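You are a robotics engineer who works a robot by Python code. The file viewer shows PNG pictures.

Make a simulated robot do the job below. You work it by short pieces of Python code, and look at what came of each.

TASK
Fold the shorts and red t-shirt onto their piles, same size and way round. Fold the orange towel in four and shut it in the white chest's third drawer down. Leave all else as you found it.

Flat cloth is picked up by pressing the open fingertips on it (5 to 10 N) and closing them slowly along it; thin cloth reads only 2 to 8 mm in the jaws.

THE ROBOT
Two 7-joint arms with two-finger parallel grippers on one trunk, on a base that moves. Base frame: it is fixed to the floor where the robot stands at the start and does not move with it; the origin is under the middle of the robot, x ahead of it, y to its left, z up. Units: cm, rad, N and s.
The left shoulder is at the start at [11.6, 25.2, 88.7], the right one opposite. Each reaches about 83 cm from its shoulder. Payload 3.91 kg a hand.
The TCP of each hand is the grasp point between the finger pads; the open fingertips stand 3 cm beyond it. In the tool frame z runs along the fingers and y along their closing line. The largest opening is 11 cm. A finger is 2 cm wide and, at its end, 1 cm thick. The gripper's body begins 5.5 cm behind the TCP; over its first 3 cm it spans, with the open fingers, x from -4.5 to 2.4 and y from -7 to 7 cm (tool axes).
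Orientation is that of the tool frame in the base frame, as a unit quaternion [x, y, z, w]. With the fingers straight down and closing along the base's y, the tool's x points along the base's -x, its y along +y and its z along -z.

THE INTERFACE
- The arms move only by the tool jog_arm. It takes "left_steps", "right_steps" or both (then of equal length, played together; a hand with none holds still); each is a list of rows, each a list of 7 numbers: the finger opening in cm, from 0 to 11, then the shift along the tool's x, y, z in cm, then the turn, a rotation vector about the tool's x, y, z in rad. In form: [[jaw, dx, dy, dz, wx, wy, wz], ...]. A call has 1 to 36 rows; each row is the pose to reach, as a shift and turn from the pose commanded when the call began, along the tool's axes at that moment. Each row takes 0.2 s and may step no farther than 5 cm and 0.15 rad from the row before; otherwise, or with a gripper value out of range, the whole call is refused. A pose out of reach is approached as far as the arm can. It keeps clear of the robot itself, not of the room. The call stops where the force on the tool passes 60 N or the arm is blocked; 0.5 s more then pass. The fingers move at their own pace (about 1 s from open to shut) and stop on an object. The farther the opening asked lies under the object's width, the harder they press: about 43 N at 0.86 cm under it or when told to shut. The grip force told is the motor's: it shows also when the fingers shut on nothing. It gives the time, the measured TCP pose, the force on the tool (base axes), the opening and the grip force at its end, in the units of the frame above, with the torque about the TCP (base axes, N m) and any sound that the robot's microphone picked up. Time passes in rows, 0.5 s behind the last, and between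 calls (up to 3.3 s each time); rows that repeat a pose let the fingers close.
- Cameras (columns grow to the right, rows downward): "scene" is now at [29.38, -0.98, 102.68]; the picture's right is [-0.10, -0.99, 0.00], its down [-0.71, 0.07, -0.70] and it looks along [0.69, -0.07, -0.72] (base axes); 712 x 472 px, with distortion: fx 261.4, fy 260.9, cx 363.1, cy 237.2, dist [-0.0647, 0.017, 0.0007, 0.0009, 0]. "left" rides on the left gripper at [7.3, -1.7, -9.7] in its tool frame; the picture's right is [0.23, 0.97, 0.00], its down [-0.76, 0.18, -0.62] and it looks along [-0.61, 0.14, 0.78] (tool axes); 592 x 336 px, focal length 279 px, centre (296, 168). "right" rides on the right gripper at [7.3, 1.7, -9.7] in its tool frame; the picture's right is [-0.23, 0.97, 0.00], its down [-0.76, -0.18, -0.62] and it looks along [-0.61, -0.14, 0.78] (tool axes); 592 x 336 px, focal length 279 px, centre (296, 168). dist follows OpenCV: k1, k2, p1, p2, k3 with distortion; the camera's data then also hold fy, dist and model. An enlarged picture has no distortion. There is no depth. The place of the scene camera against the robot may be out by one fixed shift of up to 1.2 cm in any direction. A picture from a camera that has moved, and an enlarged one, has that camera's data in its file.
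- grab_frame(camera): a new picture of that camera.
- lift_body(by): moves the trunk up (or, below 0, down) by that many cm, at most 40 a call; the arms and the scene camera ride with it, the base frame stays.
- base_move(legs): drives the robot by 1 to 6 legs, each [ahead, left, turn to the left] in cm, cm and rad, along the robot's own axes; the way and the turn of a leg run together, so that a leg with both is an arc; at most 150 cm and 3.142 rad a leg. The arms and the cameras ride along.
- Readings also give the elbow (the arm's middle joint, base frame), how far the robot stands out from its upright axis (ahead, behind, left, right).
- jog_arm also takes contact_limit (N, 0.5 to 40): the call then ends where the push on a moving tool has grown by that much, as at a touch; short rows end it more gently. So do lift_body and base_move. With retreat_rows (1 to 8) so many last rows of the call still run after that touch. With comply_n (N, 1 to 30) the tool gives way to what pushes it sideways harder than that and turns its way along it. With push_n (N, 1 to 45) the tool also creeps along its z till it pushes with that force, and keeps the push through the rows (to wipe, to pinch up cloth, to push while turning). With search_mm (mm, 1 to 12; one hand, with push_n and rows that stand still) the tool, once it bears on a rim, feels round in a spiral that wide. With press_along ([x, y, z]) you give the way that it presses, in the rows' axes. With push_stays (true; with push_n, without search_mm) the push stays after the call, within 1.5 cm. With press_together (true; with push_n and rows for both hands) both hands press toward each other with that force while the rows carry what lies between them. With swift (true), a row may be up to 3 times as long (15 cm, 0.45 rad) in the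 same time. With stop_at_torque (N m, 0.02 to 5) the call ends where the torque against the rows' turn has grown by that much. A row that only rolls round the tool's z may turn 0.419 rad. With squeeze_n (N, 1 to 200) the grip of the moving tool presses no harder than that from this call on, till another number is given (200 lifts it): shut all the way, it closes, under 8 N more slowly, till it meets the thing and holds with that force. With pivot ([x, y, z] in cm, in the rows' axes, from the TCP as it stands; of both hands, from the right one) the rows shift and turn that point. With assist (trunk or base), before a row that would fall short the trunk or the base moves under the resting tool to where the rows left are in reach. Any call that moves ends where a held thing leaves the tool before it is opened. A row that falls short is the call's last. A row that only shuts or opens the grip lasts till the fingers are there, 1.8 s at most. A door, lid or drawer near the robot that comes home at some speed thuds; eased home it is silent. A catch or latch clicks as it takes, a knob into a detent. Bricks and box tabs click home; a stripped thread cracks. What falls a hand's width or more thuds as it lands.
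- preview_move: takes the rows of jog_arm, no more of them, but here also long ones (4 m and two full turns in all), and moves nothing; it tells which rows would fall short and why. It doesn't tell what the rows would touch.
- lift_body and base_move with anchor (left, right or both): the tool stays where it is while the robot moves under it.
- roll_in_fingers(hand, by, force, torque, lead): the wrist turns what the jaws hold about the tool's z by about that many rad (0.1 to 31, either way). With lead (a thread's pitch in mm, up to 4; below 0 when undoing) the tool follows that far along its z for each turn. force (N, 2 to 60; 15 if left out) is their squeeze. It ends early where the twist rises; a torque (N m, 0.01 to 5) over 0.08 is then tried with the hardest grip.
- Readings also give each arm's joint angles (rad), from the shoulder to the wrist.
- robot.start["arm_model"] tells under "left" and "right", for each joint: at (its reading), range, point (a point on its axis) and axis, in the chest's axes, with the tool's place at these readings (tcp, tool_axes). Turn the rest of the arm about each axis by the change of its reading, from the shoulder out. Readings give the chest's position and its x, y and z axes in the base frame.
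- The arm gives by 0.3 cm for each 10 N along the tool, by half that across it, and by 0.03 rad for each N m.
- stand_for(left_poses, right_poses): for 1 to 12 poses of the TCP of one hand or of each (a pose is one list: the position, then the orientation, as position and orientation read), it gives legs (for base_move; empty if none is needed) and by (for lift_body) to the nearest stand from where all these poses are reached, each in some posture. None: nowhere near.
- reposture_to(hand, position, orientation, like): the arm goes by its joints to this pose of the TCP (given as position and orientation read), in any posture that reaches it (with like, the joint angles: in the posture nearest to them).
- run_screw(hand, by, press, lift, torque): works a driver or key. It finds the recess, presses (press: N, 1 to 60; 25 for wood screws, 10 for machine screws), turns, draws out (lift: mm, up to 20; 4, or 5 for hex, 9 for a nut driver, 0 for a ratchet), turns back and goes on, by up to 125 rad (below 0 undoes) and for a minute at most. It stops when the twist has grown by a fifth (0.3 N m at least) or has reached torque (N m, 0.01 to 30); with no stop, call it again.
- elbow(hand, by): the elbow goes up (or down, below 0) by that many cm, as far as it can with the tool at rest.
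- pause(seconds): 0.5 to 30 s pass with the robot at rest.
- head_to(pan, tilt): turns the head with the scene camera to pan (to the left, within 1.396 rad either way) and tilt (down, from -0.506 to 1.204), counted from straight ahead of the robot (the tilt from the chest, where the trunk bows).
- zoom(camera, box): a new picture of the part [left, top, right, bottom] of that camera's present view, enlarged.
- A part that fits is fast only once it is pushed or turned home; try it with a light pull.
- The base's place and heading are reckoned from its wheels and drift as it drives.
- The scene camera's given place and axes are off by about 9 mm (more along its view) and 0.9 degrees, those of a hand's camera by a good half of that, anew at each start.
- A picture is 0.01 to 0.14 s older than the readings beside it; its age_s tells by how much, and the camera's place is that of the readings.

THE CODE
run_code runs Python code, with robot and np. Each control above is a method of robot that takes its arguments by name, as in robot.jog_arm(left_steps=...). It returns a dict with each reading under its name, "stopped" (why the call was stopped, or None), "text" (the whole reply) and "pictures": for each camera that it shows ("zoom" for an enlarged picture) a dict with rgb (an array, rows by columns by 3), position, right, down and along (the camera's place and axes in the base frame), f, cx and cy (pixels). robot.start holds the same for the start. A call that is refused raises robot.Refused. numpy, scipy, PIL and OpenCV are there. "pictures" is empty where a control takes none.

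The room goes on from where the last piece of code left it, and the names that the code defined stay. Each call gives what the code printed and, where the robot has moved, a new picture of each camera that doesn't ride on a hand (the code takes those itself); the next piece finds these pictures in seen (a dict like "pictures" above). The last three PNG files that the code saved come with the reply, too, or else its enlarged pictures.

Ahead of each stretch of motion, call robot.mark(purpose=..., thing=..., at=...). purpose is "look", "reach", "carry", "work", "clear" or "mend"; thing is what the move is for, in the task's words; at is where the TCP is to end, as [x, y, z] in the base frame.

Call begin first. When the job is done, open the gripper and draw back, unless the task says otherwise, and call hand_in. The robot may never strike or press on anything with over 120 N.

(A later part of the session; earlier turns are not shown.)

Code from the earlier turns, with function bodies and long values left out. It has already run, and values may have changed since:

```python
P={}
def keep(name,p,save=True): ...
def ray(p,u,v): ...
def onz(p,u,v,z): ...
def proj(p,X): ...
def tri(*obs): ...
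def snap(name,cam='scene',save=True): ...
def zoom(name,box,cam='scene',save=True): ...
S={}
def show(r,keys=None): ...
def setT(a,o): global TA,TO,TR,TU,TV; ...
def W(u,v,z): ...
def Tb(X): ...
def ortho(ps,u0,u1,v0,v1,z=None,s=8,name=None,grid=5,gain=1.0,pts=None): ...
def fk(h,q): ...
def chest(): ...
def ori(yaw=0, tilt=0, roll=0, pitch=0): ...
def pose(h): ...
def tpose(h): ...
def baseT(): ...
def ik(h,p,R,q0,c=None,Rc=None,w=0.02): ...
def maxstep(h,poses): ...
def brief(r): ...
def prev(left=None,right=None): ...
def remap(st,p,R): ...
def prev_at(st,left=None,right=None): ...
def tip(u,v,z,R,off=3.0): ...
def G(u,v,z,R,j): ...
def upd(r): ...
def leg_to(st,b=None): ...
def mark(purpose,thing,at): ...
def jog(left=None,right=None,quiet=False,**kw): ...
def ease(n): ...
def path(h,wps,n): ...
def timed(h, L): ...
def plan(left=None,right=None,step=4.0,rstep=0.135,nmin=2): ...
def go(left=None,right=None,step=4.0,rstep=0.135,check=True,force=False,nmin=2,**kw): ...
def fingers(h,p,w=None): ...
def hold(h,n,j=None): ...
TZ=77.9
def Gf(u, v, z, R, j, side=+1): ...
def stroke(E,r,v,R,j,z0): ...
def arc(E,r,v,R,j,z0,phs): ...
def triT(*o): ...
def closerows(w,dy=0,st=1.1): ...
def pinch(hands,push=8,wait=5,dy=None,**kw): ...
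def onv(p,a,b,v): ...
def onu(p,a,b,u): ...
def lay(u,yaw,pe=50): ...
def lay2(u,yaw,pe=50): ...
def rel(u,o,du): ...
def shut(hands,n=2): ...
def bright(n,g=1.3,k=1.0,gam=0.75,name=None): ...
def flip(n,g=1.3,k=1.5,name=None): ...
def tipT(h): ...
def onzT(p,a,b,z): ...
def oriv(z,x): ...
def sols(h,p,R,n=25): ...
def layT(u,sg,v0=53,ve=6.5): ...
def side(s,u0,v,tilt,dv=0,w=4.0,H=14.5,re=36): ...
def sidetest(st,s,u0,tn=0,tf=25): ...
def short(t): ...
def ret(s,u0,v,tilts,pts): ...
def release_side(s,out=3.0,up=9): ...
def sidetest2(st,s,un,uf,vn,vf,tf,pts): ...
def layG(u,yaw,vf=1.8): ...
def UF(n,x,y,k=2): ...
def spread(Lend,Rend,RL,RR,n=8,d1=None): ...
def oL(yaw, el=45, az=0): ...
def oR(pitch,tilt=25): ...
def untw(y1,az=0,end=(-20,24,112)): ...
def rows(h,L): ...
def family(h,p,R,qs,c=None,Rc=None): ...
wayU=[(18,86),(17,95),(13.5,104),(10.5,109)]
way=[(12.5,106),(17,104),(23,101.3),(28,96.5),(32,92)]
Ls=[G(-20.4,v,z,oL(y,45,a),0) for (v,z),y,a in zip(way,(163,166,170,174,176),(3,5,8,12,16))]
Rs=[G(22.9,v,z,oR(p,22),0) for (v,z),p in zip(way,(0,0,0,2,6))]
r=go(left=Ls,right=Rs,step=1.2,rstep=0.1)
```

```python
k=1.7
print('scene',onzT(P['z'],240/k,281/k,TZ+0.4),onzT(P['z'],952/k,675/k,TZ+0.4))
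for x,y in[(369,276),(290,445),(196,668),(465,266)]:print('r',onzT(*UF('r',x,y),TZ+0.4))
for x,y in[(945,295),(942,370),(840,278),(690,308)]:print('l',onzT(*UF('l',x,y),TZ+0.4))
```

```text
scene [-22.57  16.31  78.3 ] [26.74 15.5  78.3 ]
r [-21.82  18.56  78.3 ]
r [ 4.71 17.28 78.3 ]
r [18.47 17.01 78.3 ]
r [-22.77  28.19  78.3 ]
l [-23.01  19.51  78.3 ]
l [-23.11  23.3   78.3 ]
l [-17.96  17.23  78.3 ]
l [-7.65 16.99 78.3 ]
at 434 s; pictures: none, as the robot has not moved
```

```python
Ls=[G(-20.8,28.2,89.2,oL(178,45,20),0),G(-20.8,24,85.3,oL(180,45,27),0),G(-20.8,20.7,82.4,oL(181,45,32),0),G(-20.8,18.9,80.2,oL(182,45,36),0)]
Rs=[G(23.5,28.4,89.2,oR(18,21),0),G(23.7,24.3,85.3,oR(31,20),0),G(23.8,21.2,82.4,oR(41,18),0),G(23.8,19.4,80.3,oR(46,16),0)]
mark('work','orange towel',(23.8,19.4,80.3))
r=go(left=Ls,right=Rs,step=1.4,rstep=0.08)
if r:
    snap('s','scene',False)
    zoom('z',[230,220,490,400]);bright('z',1.2,1.7)
    snap('l','left',False); flip('l',1.1,k=2)
    snap('r','right',False); flip('r',1.1,k=2)
```

```text
left: T[-22.48  17.72  82.44] z-ax[ 0.57  0.42 -0.7 ] y-ax[0.55 0.45 0.71] F[ 1.54  0.61 -0.4 ] w=0.27 g=43.3
right: T[24.58 17.4  82.27] z-ax[-0.27  0.69 -0.67] y-ax[-0.   -0.69 -0.72] F[-1.19  0.17 -0.1 ] w=0.27 g=42.8
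t 437.7 base [ 25.   -19.02   0.  ] {'stopped': None, "left joints allow a turn about the tool's z of": [6.283, -0.175], "right joints allow a turn about the tool's z of": [3.665, -4.014]}
at 438 s; pictures: scene, z.png, l.png, r.png
```

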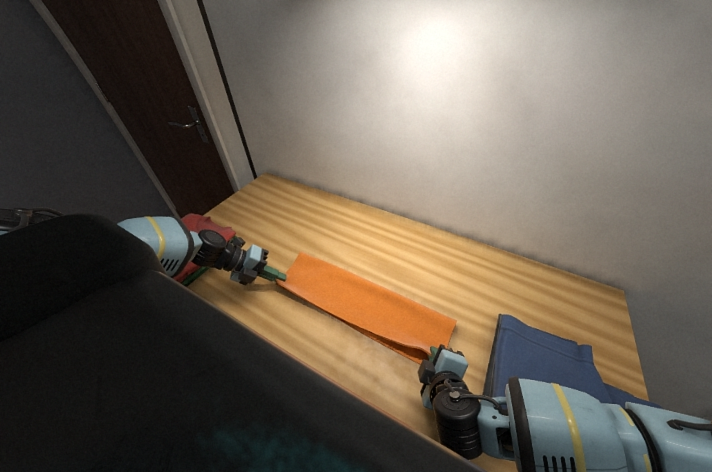

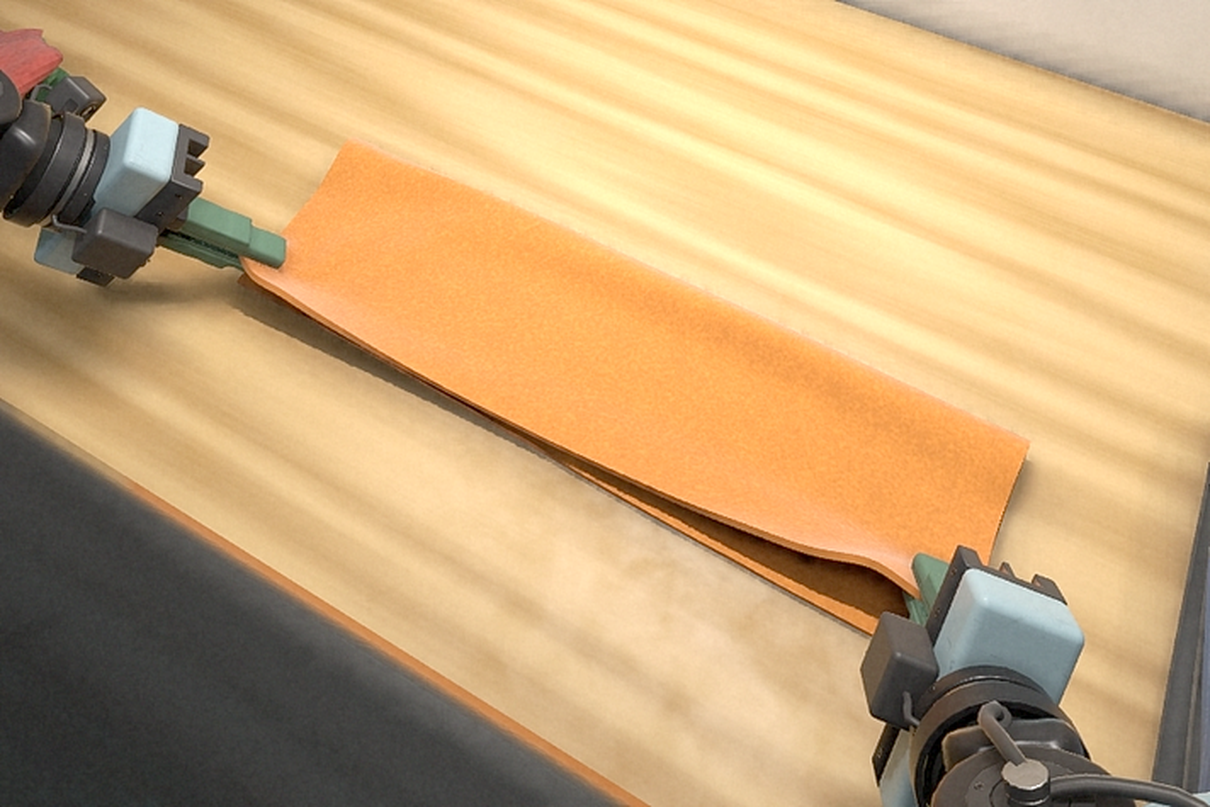

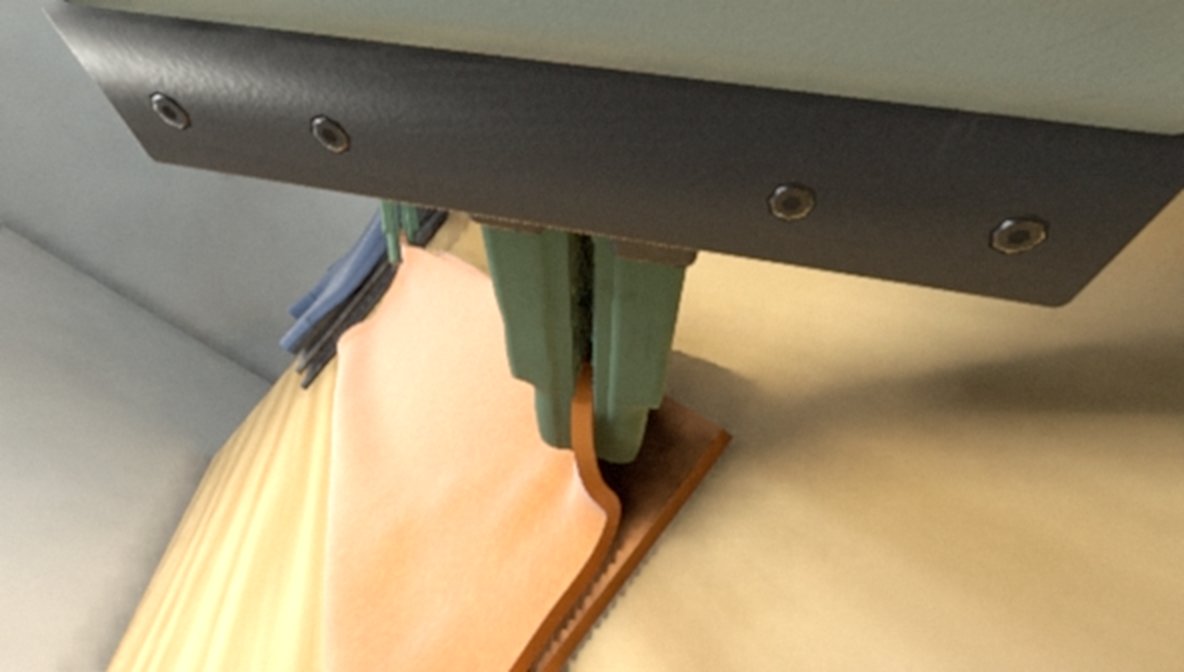

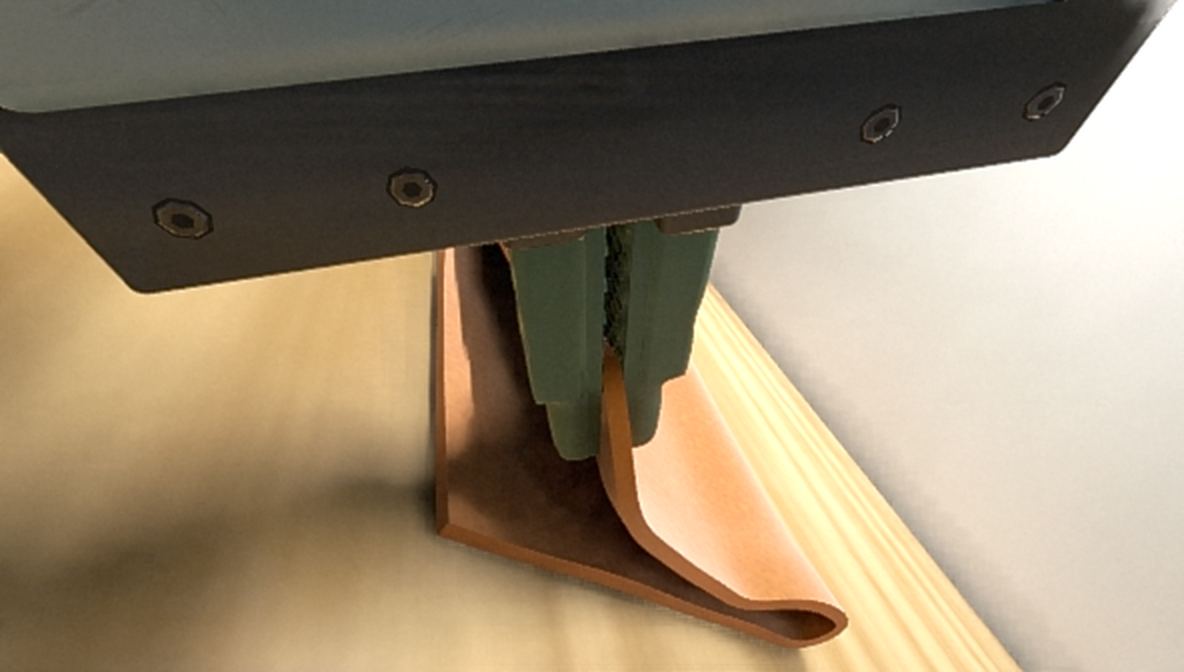

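```python
print('R lower corner',onzT(*UF('r',447,524),TZ+0.4),'fold foot',onzT(*UF('r',800,645),TZ+0.05))
up=[(613,350),(622,440),(630,510),(650,545),(700,580),(745,602),(800,604),(832,610),(841,622)]
lo=[(443,530),(600,580),(720,617),(795,641),(825,635),(841,622)]
for uu in (26.6,):
    for nm,pp in(('up',up),('lo',lo)):
        X=np.array([onu(*UF('r',x,y),uu) for x,y in pp]);print(nm,np.round(X[:,1:],1).tolist(),np.linalg.norm(np.diff(X,axis=0),axis=1).sum())
print('L lower corner',onzT(*UF('l',725,432),TZ+0.4),onzT(*UF('l',545,668),TZ+0.4))
X=np.array([onu(*UF('l',x,y),-22.7) for x,y in[(585,365),(585,440),(595,480),(612,510),(600,555),(520,668)]]);print(np.round(X[:,1:],1).tolist(),np.linalg.norm(np.diff(X,axis=0),axis=1).sum())
k=1.7
for x,y in[(348,142),(690,280),(1028,441),(300,310),(500,412),(700,508),(810,555)]:print(onzT(P['z'],x/k,y/k,TZ+1.0))
```

```text
R lower corner [26.81 16.59 78.3 ] fold foot [26.69 30.84 77.95]
up [[16.6, 83.3], [18.4, 81.8], [20.1, 80.3], [21.6, 79.5], [24.2, 79.0], [26.5, 78.8], [28.6, 79.5], [30.2, 79.8], [31.4, 79.4]] 16.275359543112877
lo [[16.8, 77.9], [21.4, 77.9], [26.4, 77.9], [30.6, 78.0], [31.5, 78.7], [31.4, 79.4]] 15.757772153159513
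L lower corner [-23.12  17.21  78.3 ] [-22.96  24.17  78.3 ]
[[18.1, 82.2], [19.4, 81.1], [20.0, 80.2], [20.3, 79.3], [21.4, 78.8], [24.5, 78.7]] 8.11243100950479
[-23.47  29.29  78.9 ]
[ 4.11 30.56 78.9 ]
[26.81 30.01 78.9 ]
[-17.17  16.29  78.9 ]
[-1.81 16.49 78.9 ]
[11.43 16.98 78.9 ]
[17.94 17.52 78.9 ]
at 438 s; pictures: none, as the robot has not moved
```

```python
tl_,tr_=tipT('left'),tipT('right');RL,RR=tpose('left')[1],tpose('right')[1]
def hb(R):
    d=-R[:,2].copy();d[2]=0;return d/np.linalg.norm(d)
dl,dr=hb(RL),hb(RR)
up=np.array([0,0,1.])
Ls=[G(*(tl_+0.15*up),RL,1.2),G(*(tl_+0.25*up+0.3*dl),RL,1.9)]+[G(*(tl_+0.3*up+s*dl),RL,1.9) for s in (1.0,2.0,3.0,4.0)]+[G(*(tl_+1.2*up+5*dl),RL,1.9)]
Rs=[G(*(tr_+0.15*up),RR,1.2),G(*(tr_+0.25*up+0.3*dr),RR,1.9)]+[G(*(tr_+0.3*up+s*dr),RR,1.9) for s in (1.0,2.1,3.3,4.5)]+[G(*(tr_+1.2*up+5.5*dr),RR,1.9)]
Ls=Ls[:2]+[Ls[1]]+Ls[2:];Rs=Rs[:2]+[Rs[1]]+Rs[2:]
t=prev(left=Ls,right=Rs)['text'];print(short(t))
L2=[G(-24,16.5,87,oL(170,52,30),2.5),G(-17,19,92,oL(130,68,15),4),G(-7,22,92,ori(yaw=70),6),G(1.85,24,90,ori(yaw=0),7)]
R2=[G(28,13.5,87,oR(46,14),2.5),G(34,14,93,ori(yaw=65,tilt=15,pitch=40),3.5),G(41,15,98,ori(yaw=30,tilt=20,pitch=28),4.5),G(47,16,101,ori(yaw=0,tilt=45),5)]
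print(short(prev(left=Ls+L2,right=Rs+R2)['text']))
```

```text
every row is in reach
right hand would fall short: row 11, 12 (row 11: joint 4 at its end (1 is at the shoulder); short by 6.1 cm and 0.454 rad)
at 438 s; pictures: scene
```

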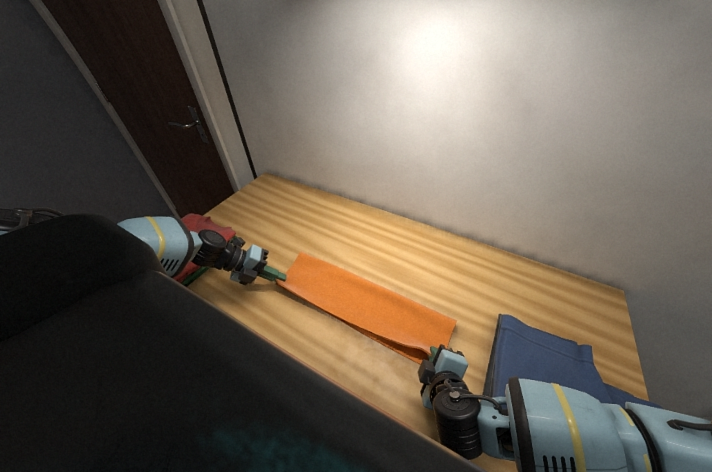

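```python
R2=[G(28,14.5,86.5,oR(44,14),2.5),G(32,17,91,ori(yaw=65,tilt=15,pitch=33),3.5),G(38,21,94,ori(yaw=30,tilt=18,pitch=18),4.5),G(43,24,95,ori(yaw=0,tilt=32),5)]
t=prev(left=Ls+L2,right=Rs+R2)['text'];print(short(t))
if 'every row' in t:
    mark('clear','orange towel',tl_+1.2*up+5*dl)
    r=jog(left=Ls,right=Rs)
    snap('l0','left',False);snap('r0','right',False);flip('l0',1.1,k=1.5);flip('r0',1.1,k=1.5)
    zoom('z',[230,220,490,400]);bright('z',1.2,1.7)
```

```text
every row is in reach
left: T[-26.57  14.69  83.6 ] z-ax[ 0.57  0.42 -0.7 ] y-ax[0.55 0.45 0.71] F[ 0.45  0.87 -0.5 ] w=1.87 g=0.1
right: T[26.68 12.28 83.47] z-ax[-0.27  0.69 -0.67] y-ax[-0.   -0.69 -0.72] F[-0.09  0.21 -0.3 ] w=1.87 g=0.1
t 439.9 base [ 25.   -19.02   0.  ] {'stopped': None, "left joints allow a turn about the tool's z of": [6.109, -0.175], "right joints allow a turn about the tool's z of": [3.665, -4.014]}
at 440 s; pictures: scene, l0.png, r0.png, z.png
```

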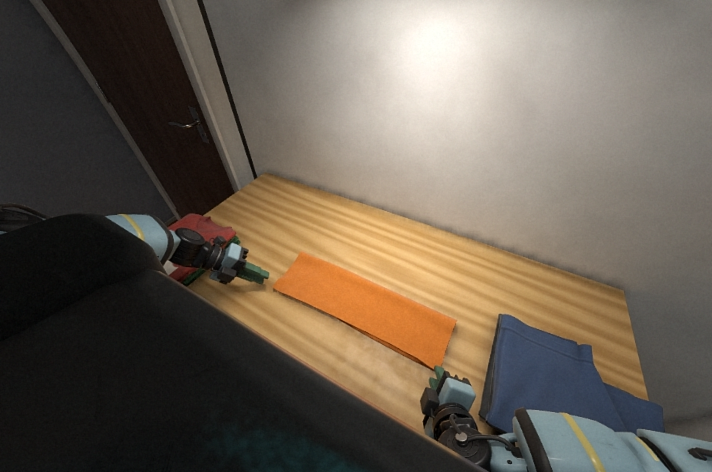

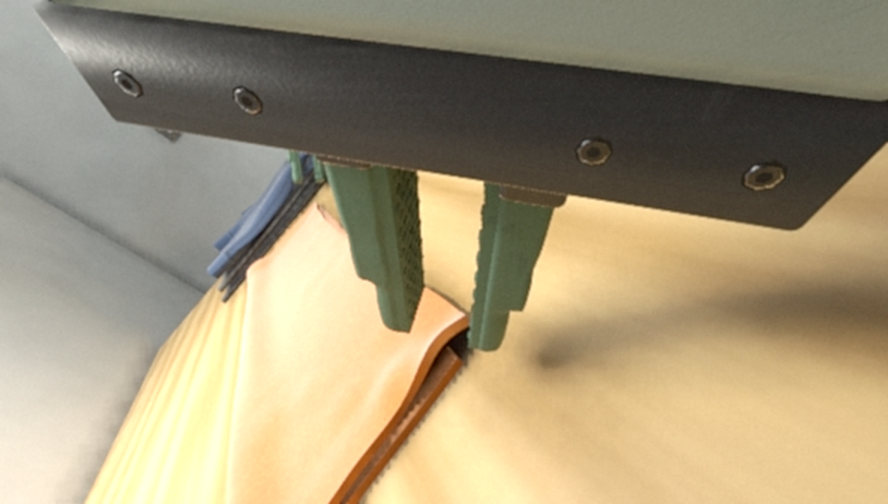

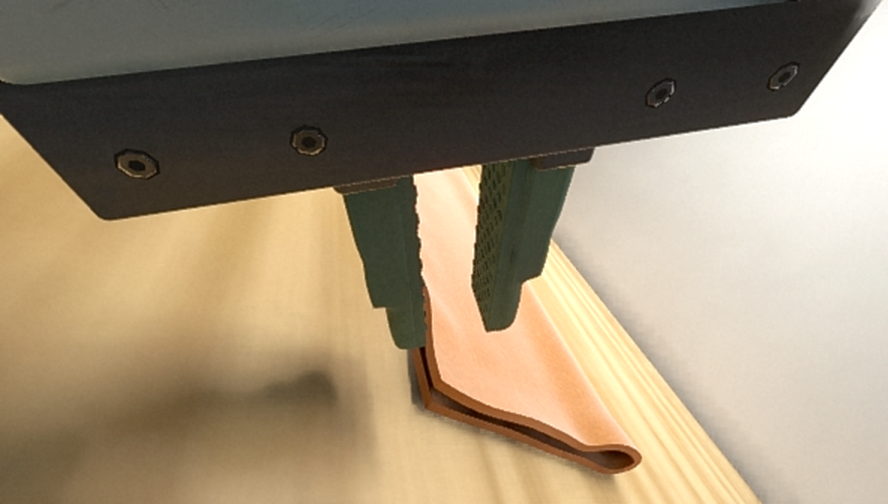

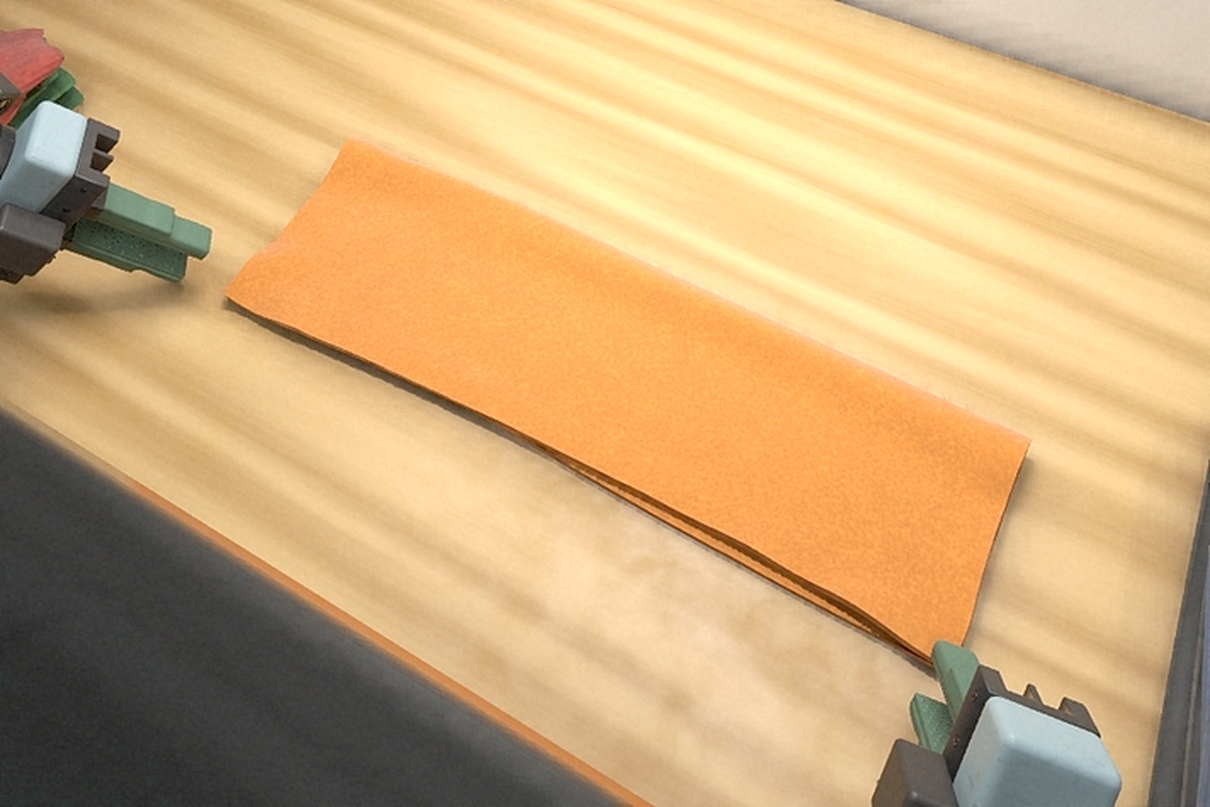

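```python
L2=[G(-24,16.5,86.5,oL(170,52,30),2.5),G(-17,19,90,oL(130,68,15),4),G(-7,22,89,ori(yaw=70),6),G(1.85,24,83.5,ori(yaw=0),7)]
mark('reach','orange towel',(1.85,24,83.5))
r=go(left=L2,right=R2,step=4,rstep=0.14)
if r:
    snap('s','scene',False);snap('l','left',False);flip('l',1.1,k=2)
    ortho([P['s']],-30,35,8,40,z=TZ+0.9,s=16,name='o',gain=1.3)
    print(S['left_joint angles'],S['right_joint angles'])
```

```text
left: T[ 1.9  24.05 86.4 ] z-ax[-0. -0. -1.] y-ax[-1.  0.  0.] F[0.24 0.59 0.3 ] w=6.98 g=0.1
right: T[42.93 22.34 97.59] z-ax[ 0.    0.53 -0.85] y-ax[-1. -0. -0.] F[-0.21 -0.09  0.2 ] w=4.88 g=0.0
t 447.3 base [ 25.   -19.02   0.  ] {'stopped': None, "left joints allow a turn about the tool's z of": [4.014, -2.094], "right joints allow a turn about the tool's z of": [2.793, -5.061]}
[1.241, 0.756, -1.534, 1.679, 1.196, -1.332, 0.956] [1.262, 0.82, -1.484, 2.224, 0.627, -1.473, 1.424]
at 447 s; pictures: scene, l.png, o.png
```

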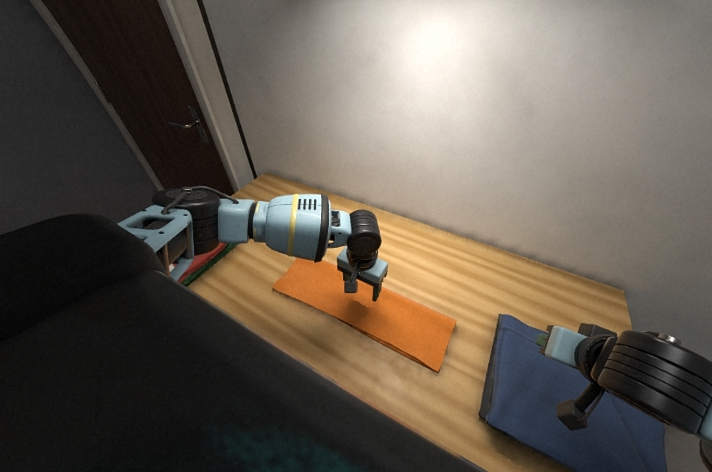

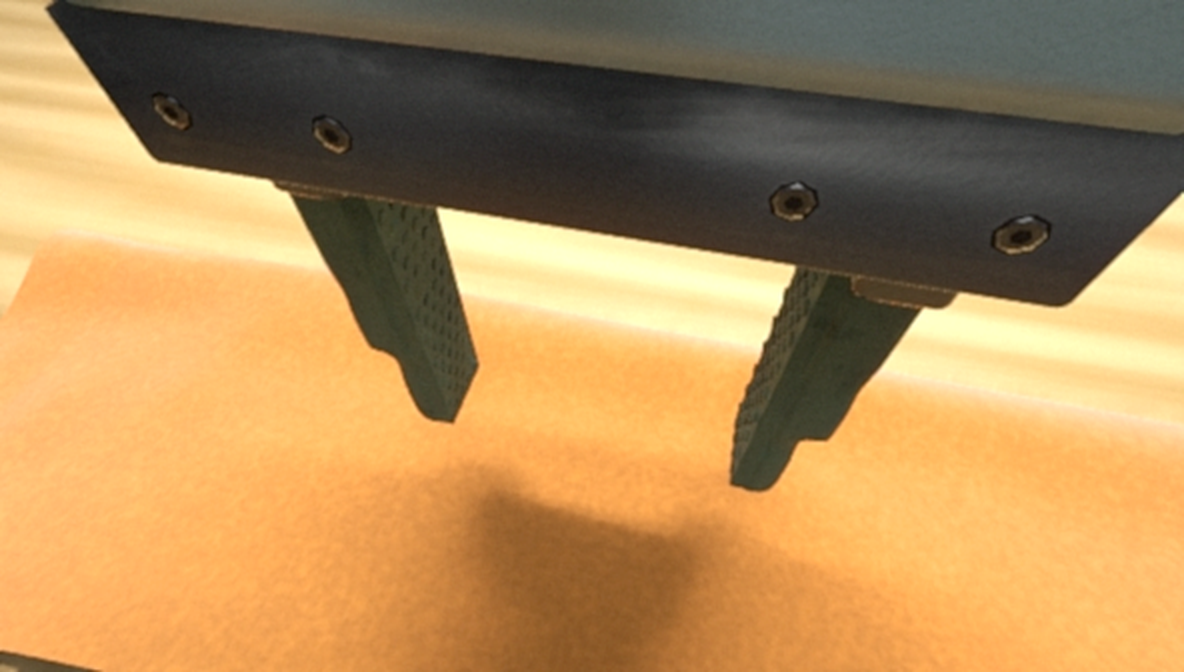

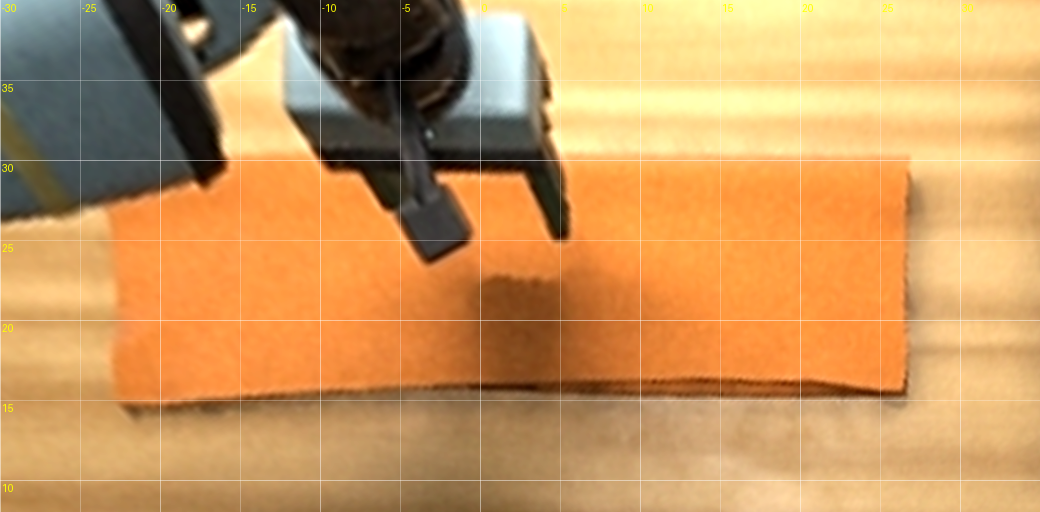

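```python
mark('reach','orange towel',(1.85,24.15,TZ+0.5))
go(left=[G(1.85,24.15,TZ+1.8,ori(),7)],step=2,quiet=True)
r=pinch(['left'],push=9.5,wait=6)
snap('l','left',False);flip('l',1.1,k=2)
zoom('z',[250,230,470,380]);bright('z',1.3,1.7)
```

```text
left: T[ 1.96 24.19 81.76] z-ax[ 0.    0.01 -1.  ] y-ax[-1.  0. -0.] F[0.71 1.76 8.5 ] w=0.97 g=42.4
right: T[42.93 22.29 97.61] z-ax[ 0.    0.53 -0.85] y-ax[-1. -0. -0.] F[-0.31 -0.08  0.  ] w=4.88 g=0.0
t 452.2 base [ 24.99 -19.01   0.  ] {'stopped': None, "left joints allow a turn about the tool's z of": [4.014, -3.142]}
at 452 s; pictures: scene, l.png, z.png
```

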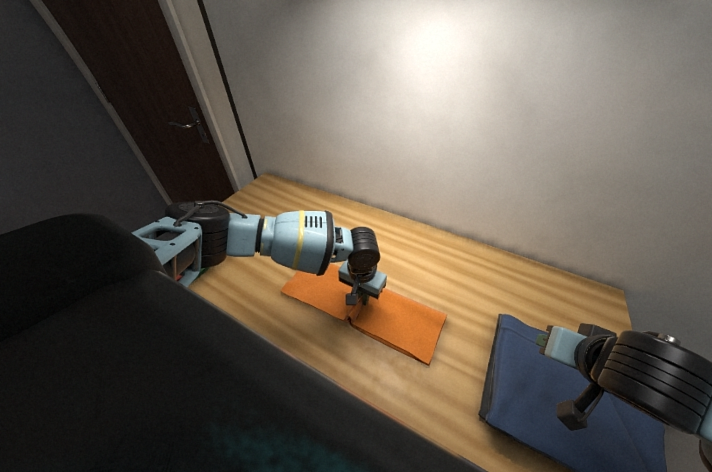

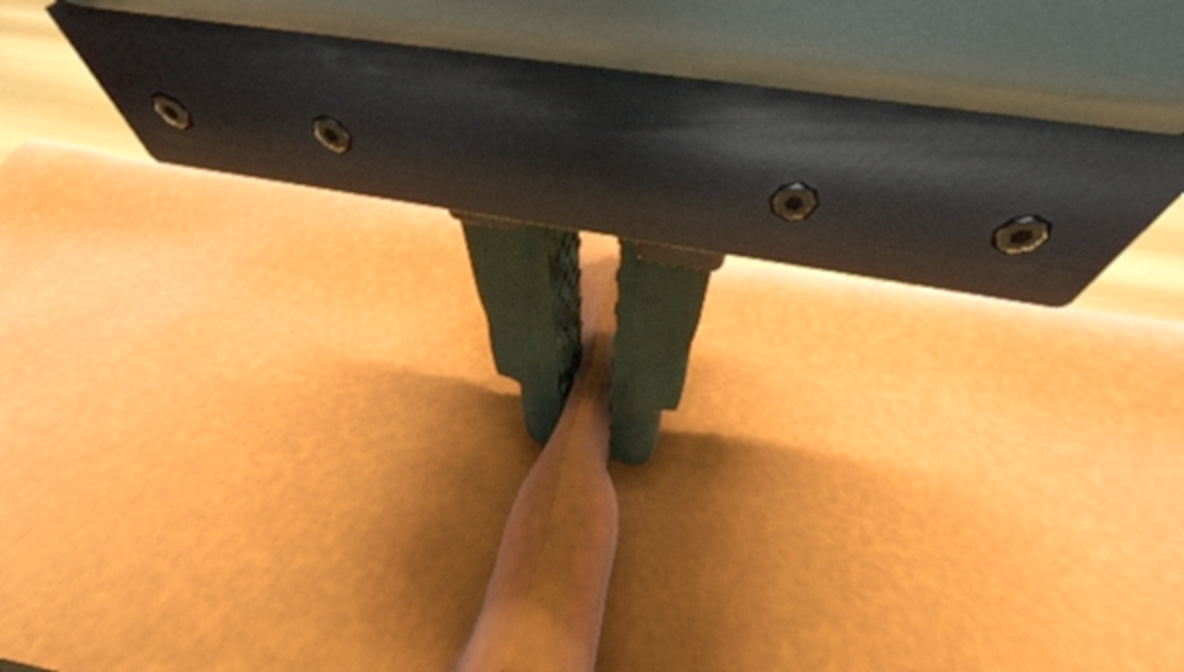

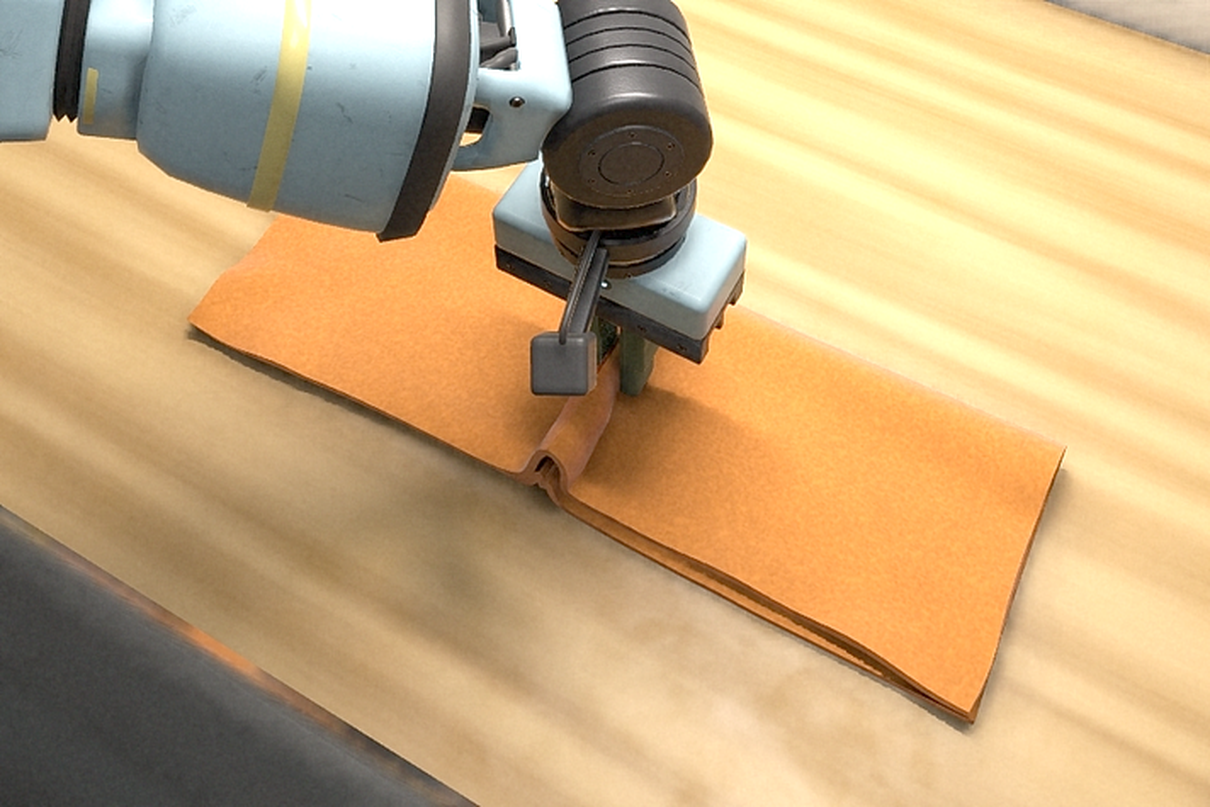

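```python
mark('work','orange towel',(1.9,24.15,107))
r=go(left=[G(1.9,24.15,107,ori(),0)],step=1.8)
snap('l','left',False);flip('l',1.3,k=1.5)
zoom('z',[250,130,490,380]);bright('z',1.6,1.7)
snap('r','right',False);flip('r',1.1,k=1.5)
```

```text
left: T[  1.89  24.2  109.61] z-ax[-0.   -0.01 -1.  ] y-ax[-1.   -0.01  0.  ] F[ 0.15  0.79 -0.8 ] w=0.97 g=41.5
right: T[42.91 22.33 97.6 ] z-ax[ 0.    0.53 -0.85] y-ax[-1. -0. -0.] F[-0.4   0.02  0.2 ] w=4.88 g=0.0
t 456.6 base [ 25.   -19.02   0.  ] {'stopped': None, "left joints allow a turn about the tool's z of": [4.014, -1.92]}
at 459 s; pictures: scene, l.png, z.png, r.png
```

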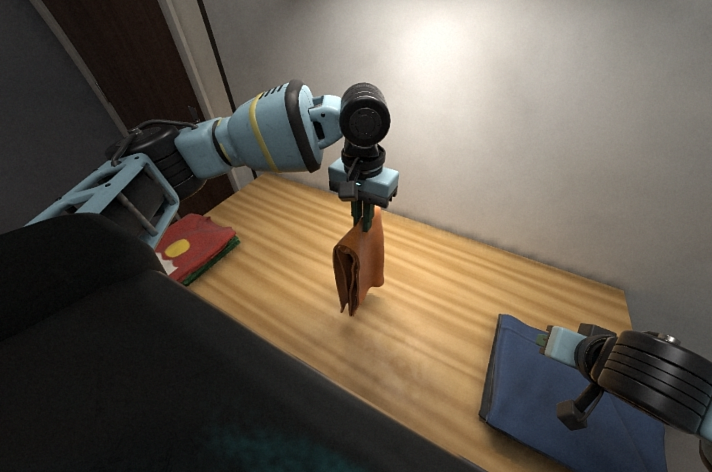

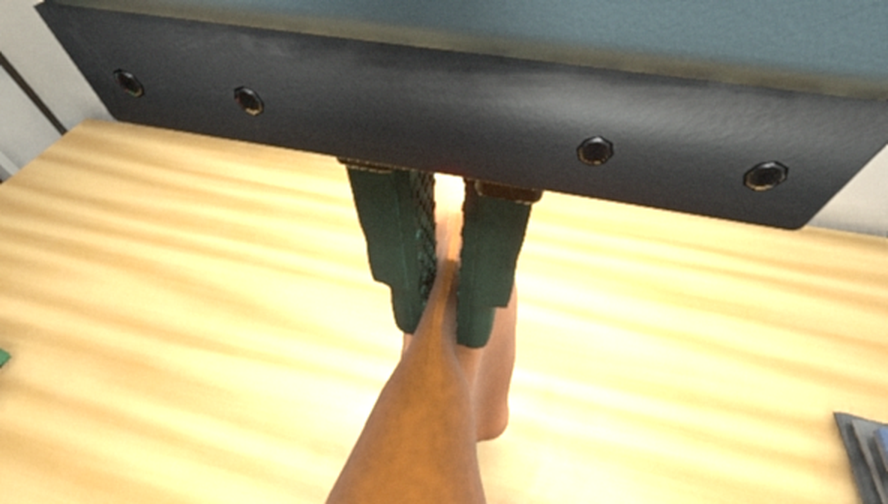

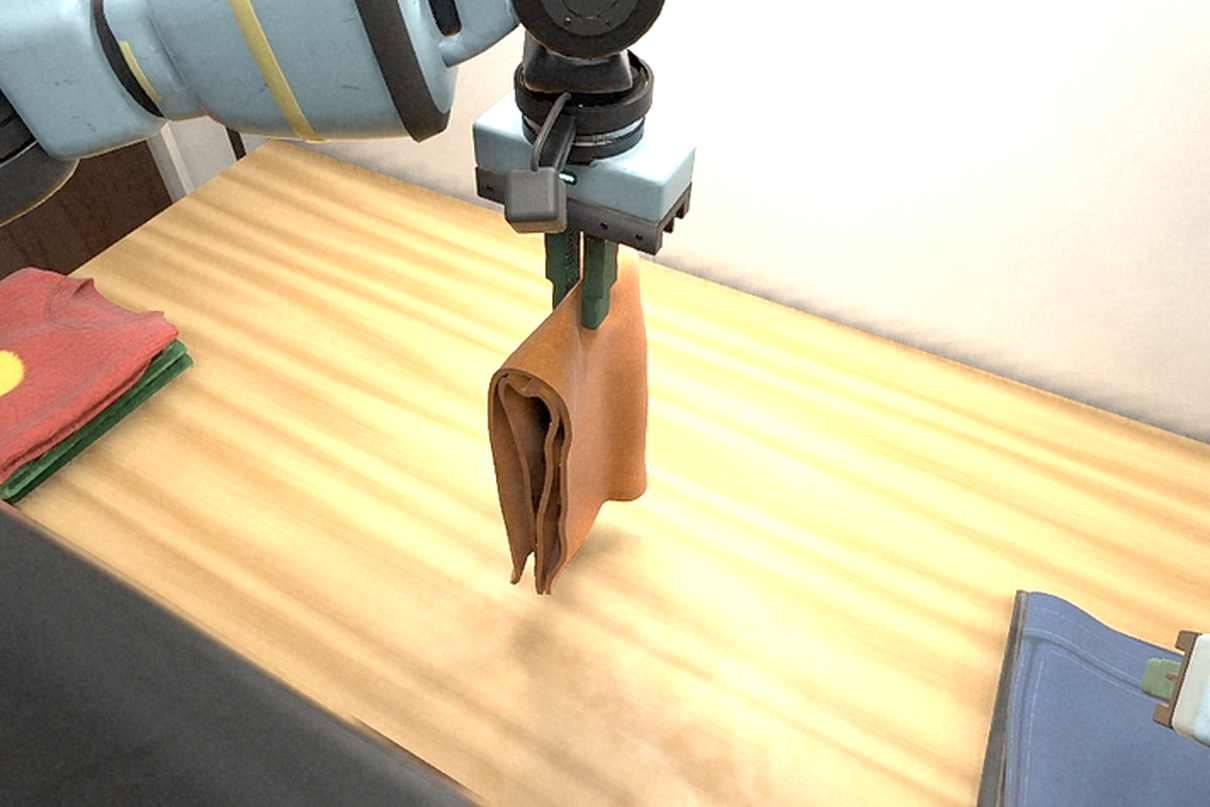

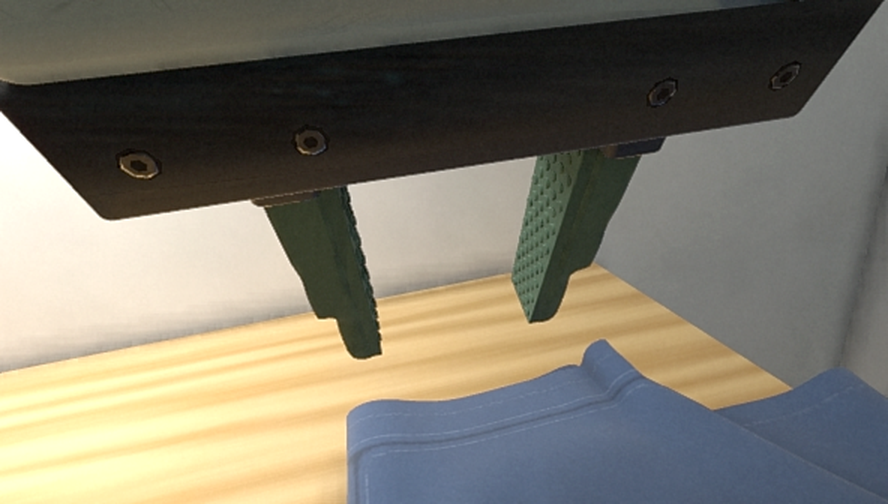

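```python
good=[]
for n,p in P.items():
    try:
        X=np.array([W(u,v,0) for u in range(-30,50,10) for v in range(-105,-45,10)])
        uv=proj(p,X);zz=(X-p['position'])@p['along'];h,w=p['rgb'].shape[:2]
        m=(zz>5)&(uv[:,0]>0)&(uv[:,0]<w)&(uv[:,1]>0)&(uv[:,1]<h)
        if m.sum()>3:good.append((n,int(m.sum()),np.round(Tb(p['position']))))
    except Exception as e:pass
print(good);print(S['stands out'])
```

```text
[('l0', 18, array([-38.,  16.,  89.])), ('s6', 24, array([  4., -41., 140.]))]
[49.0, 28.0, 55.0, 54.0]
at 459 s; pictures: none, as the robot has not moved
```

```python
bright('s6',1.5,1.4)
ortho([P['s6']],-60,110,-140,0,z=0,s=5,name='o',grid=10,gain=1.5);
for n in P:
    if n.startswith('s') and len(n)==2:print(n,np.round(Tb(P[n]['position'])),np.round(P[n]['along']@TR,2))
```

```text
s0 [ 72. -43. 103.] [ 0.69 -0.11 -0.72]
s1 [ 64. -53. 110.] [ 0.16 -0.98 -0.1 ]
s2 [ 65. -31. 110.] [ 0.28  0.96 -0.1 ]
s3 [ 65. -32. 104.] [ 0.19  0.74 -0.64]
s4 [  8. -39. 145.] [ 0.2   0.8  -0.57]
s5 [  4. -38. 145.] [ 0.01  0.82 -0.57]
s6 [  4. -41. 140.] [ 0.    0.45 -0.89]
s7 [-12.  -9. 144.] [-0.15  0.78 -0.61]
s8 [-12.  -9. 144.] [-0.15  0.78 -0.61]
s9 [  8.  -9. 144.] [-0.15  0.78 -0.61]
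at 459 s; pictures: s6.png, o.png
```

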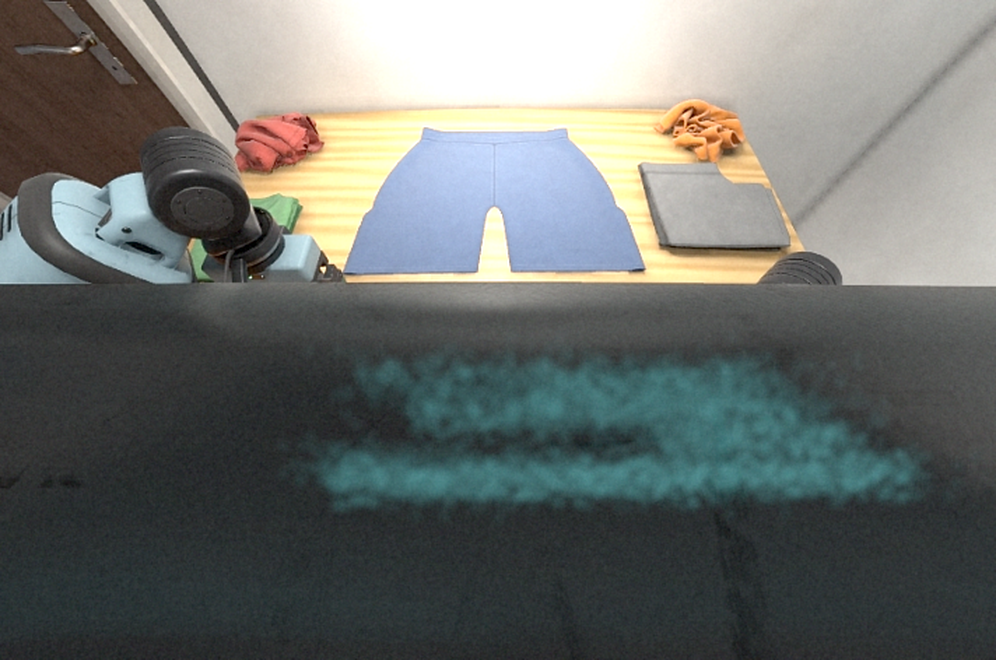

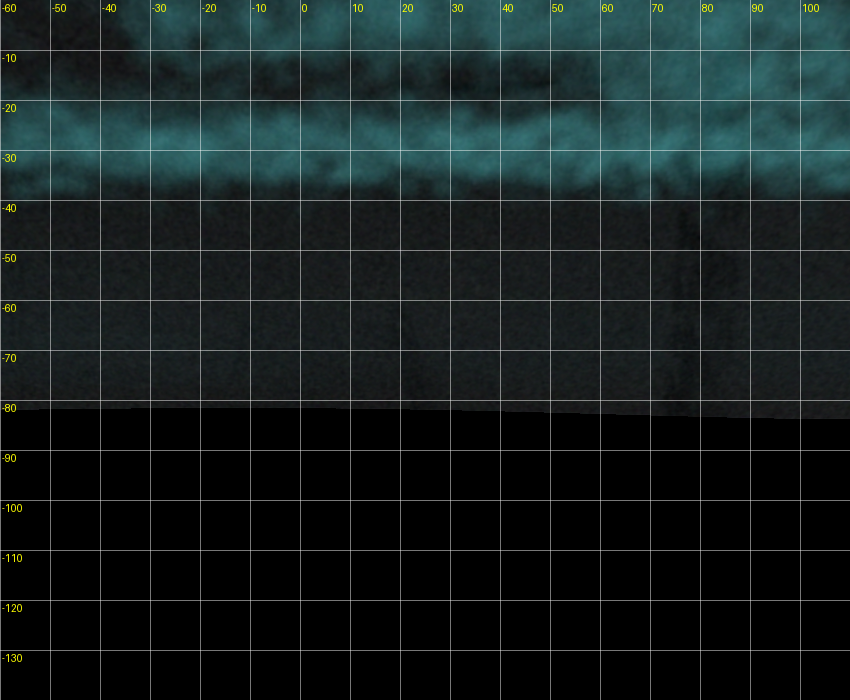

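```python
bright('s0',1.3,1.6);bright('s1',1.3,1.6)
```

```text
at 459 s; pictures: s0.png, s1.png
```

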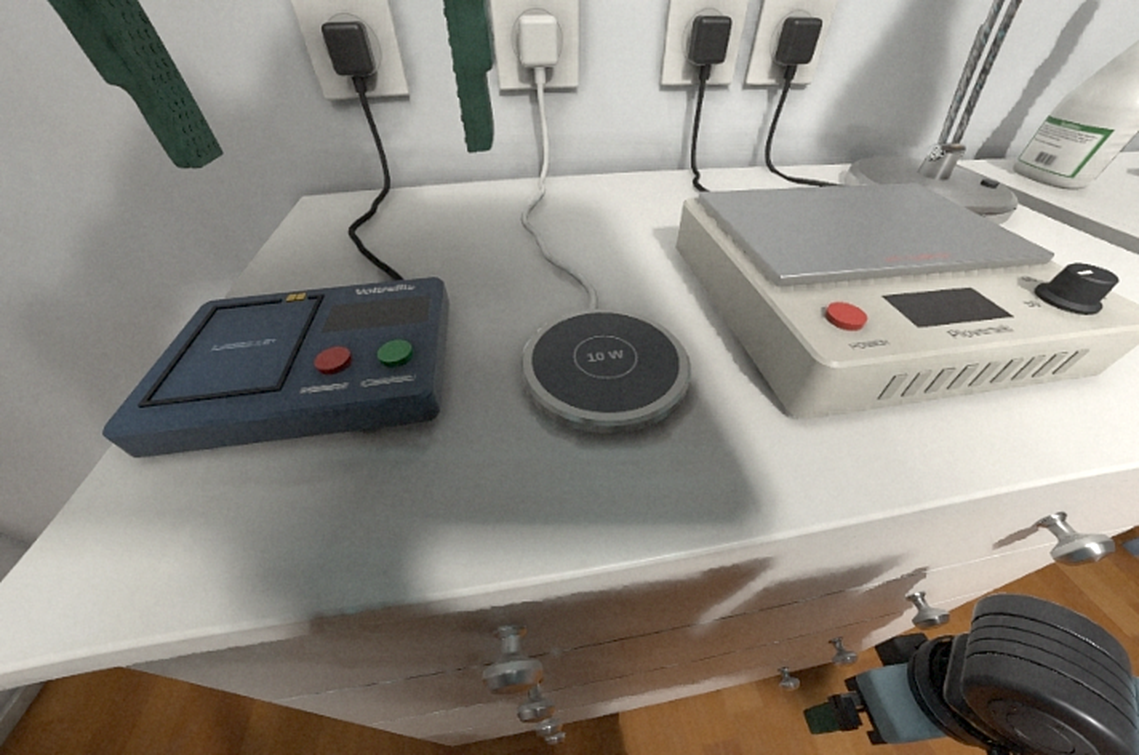

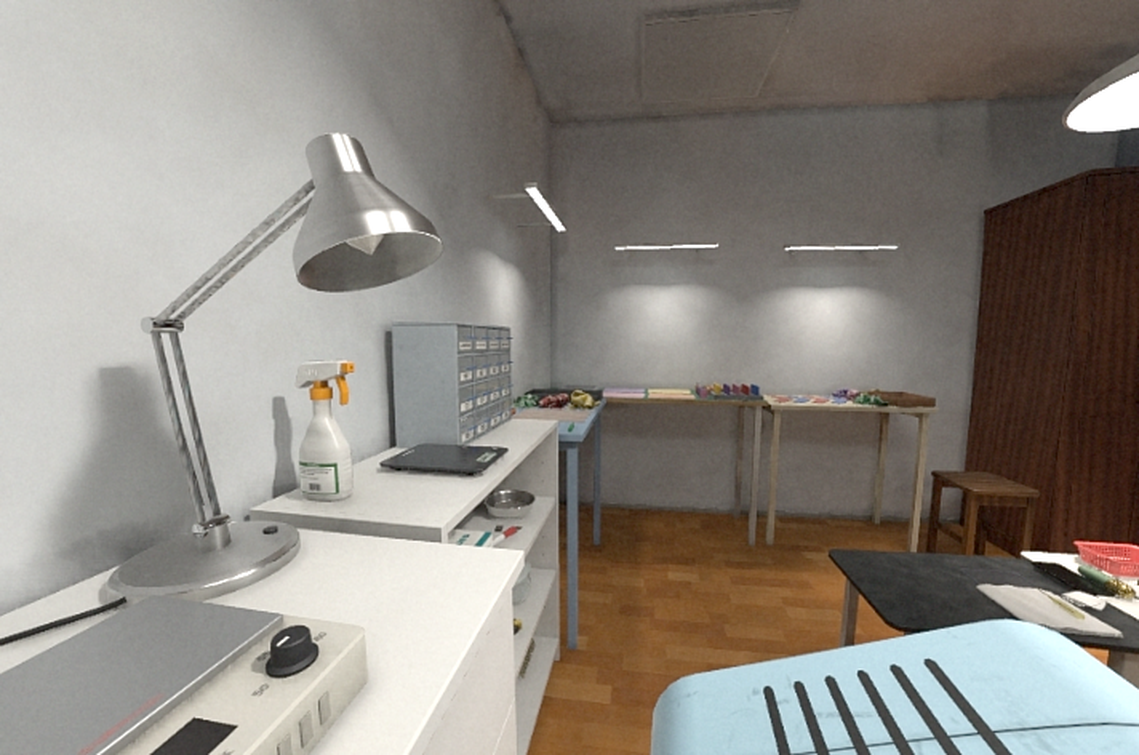

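```python
for z in (45,60,75,85):
    print(z,[np.round(onzT(P['s1'],x/1.6,y/1.6,z))[:2] for x,y in[(830,551),(895,628),(1135,650)]])
```

```text
45 [array([   7., -184.]), array([   7., -149.]), array([ -40., -149.])]
60 [array([  20., -154.]), array([  20., -127.]), array([ -16., -127.])]
75 [array([  33., -124.]), array([  33., -105.]), array([   8., -105.])]
85 [array([  42., -104.]), array([ 42., -91.]), array([ 24., -91.])]
at 459 s; pictures: none, as the robot has not moved
```

```python
b0=baseT();st=(9.5,-55,-np.pi/2)
legs=[[-12,0,0],leg_to(st,np.array([b0[0],b0[1]-12,b0[2]]))];print(legs)
mark('carry','orange towel',(9.5+43,-55+23,107))
r=brief(robot.base_move(legs=legs))
upd(robot.head_to(pan=-0.25,tilt=0.68))
snap('c1','scene',False);bright('c1',1.3,1.8)
```

```text
[[-12, 0, 0], [-31.01999962512584, -6.646250086036227, -1.5719999999999998]]
left: T[ 53.45 -31.93 109.59] z-ax[-0.01  0.   -1.  ] y-ax[0.01 1.   0.  ] F[ 0.47 -0.53 -0.6 ] w=0.94 g=40.6
right: T[ 51.04 -72.91  97.6 ] z-ax[ 0.53 -0.01 -0.85] y-ax[ 0.01  1.   -0.  ] F[0.13 0.49 0.1 ] w=4.88 g=0.0
t 464.0 base [  9.78 -54.5   -1.58] {'stopped': None, 'cut short': 'leg 2'}
at 467 s; pictures: scene, c1.png
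```

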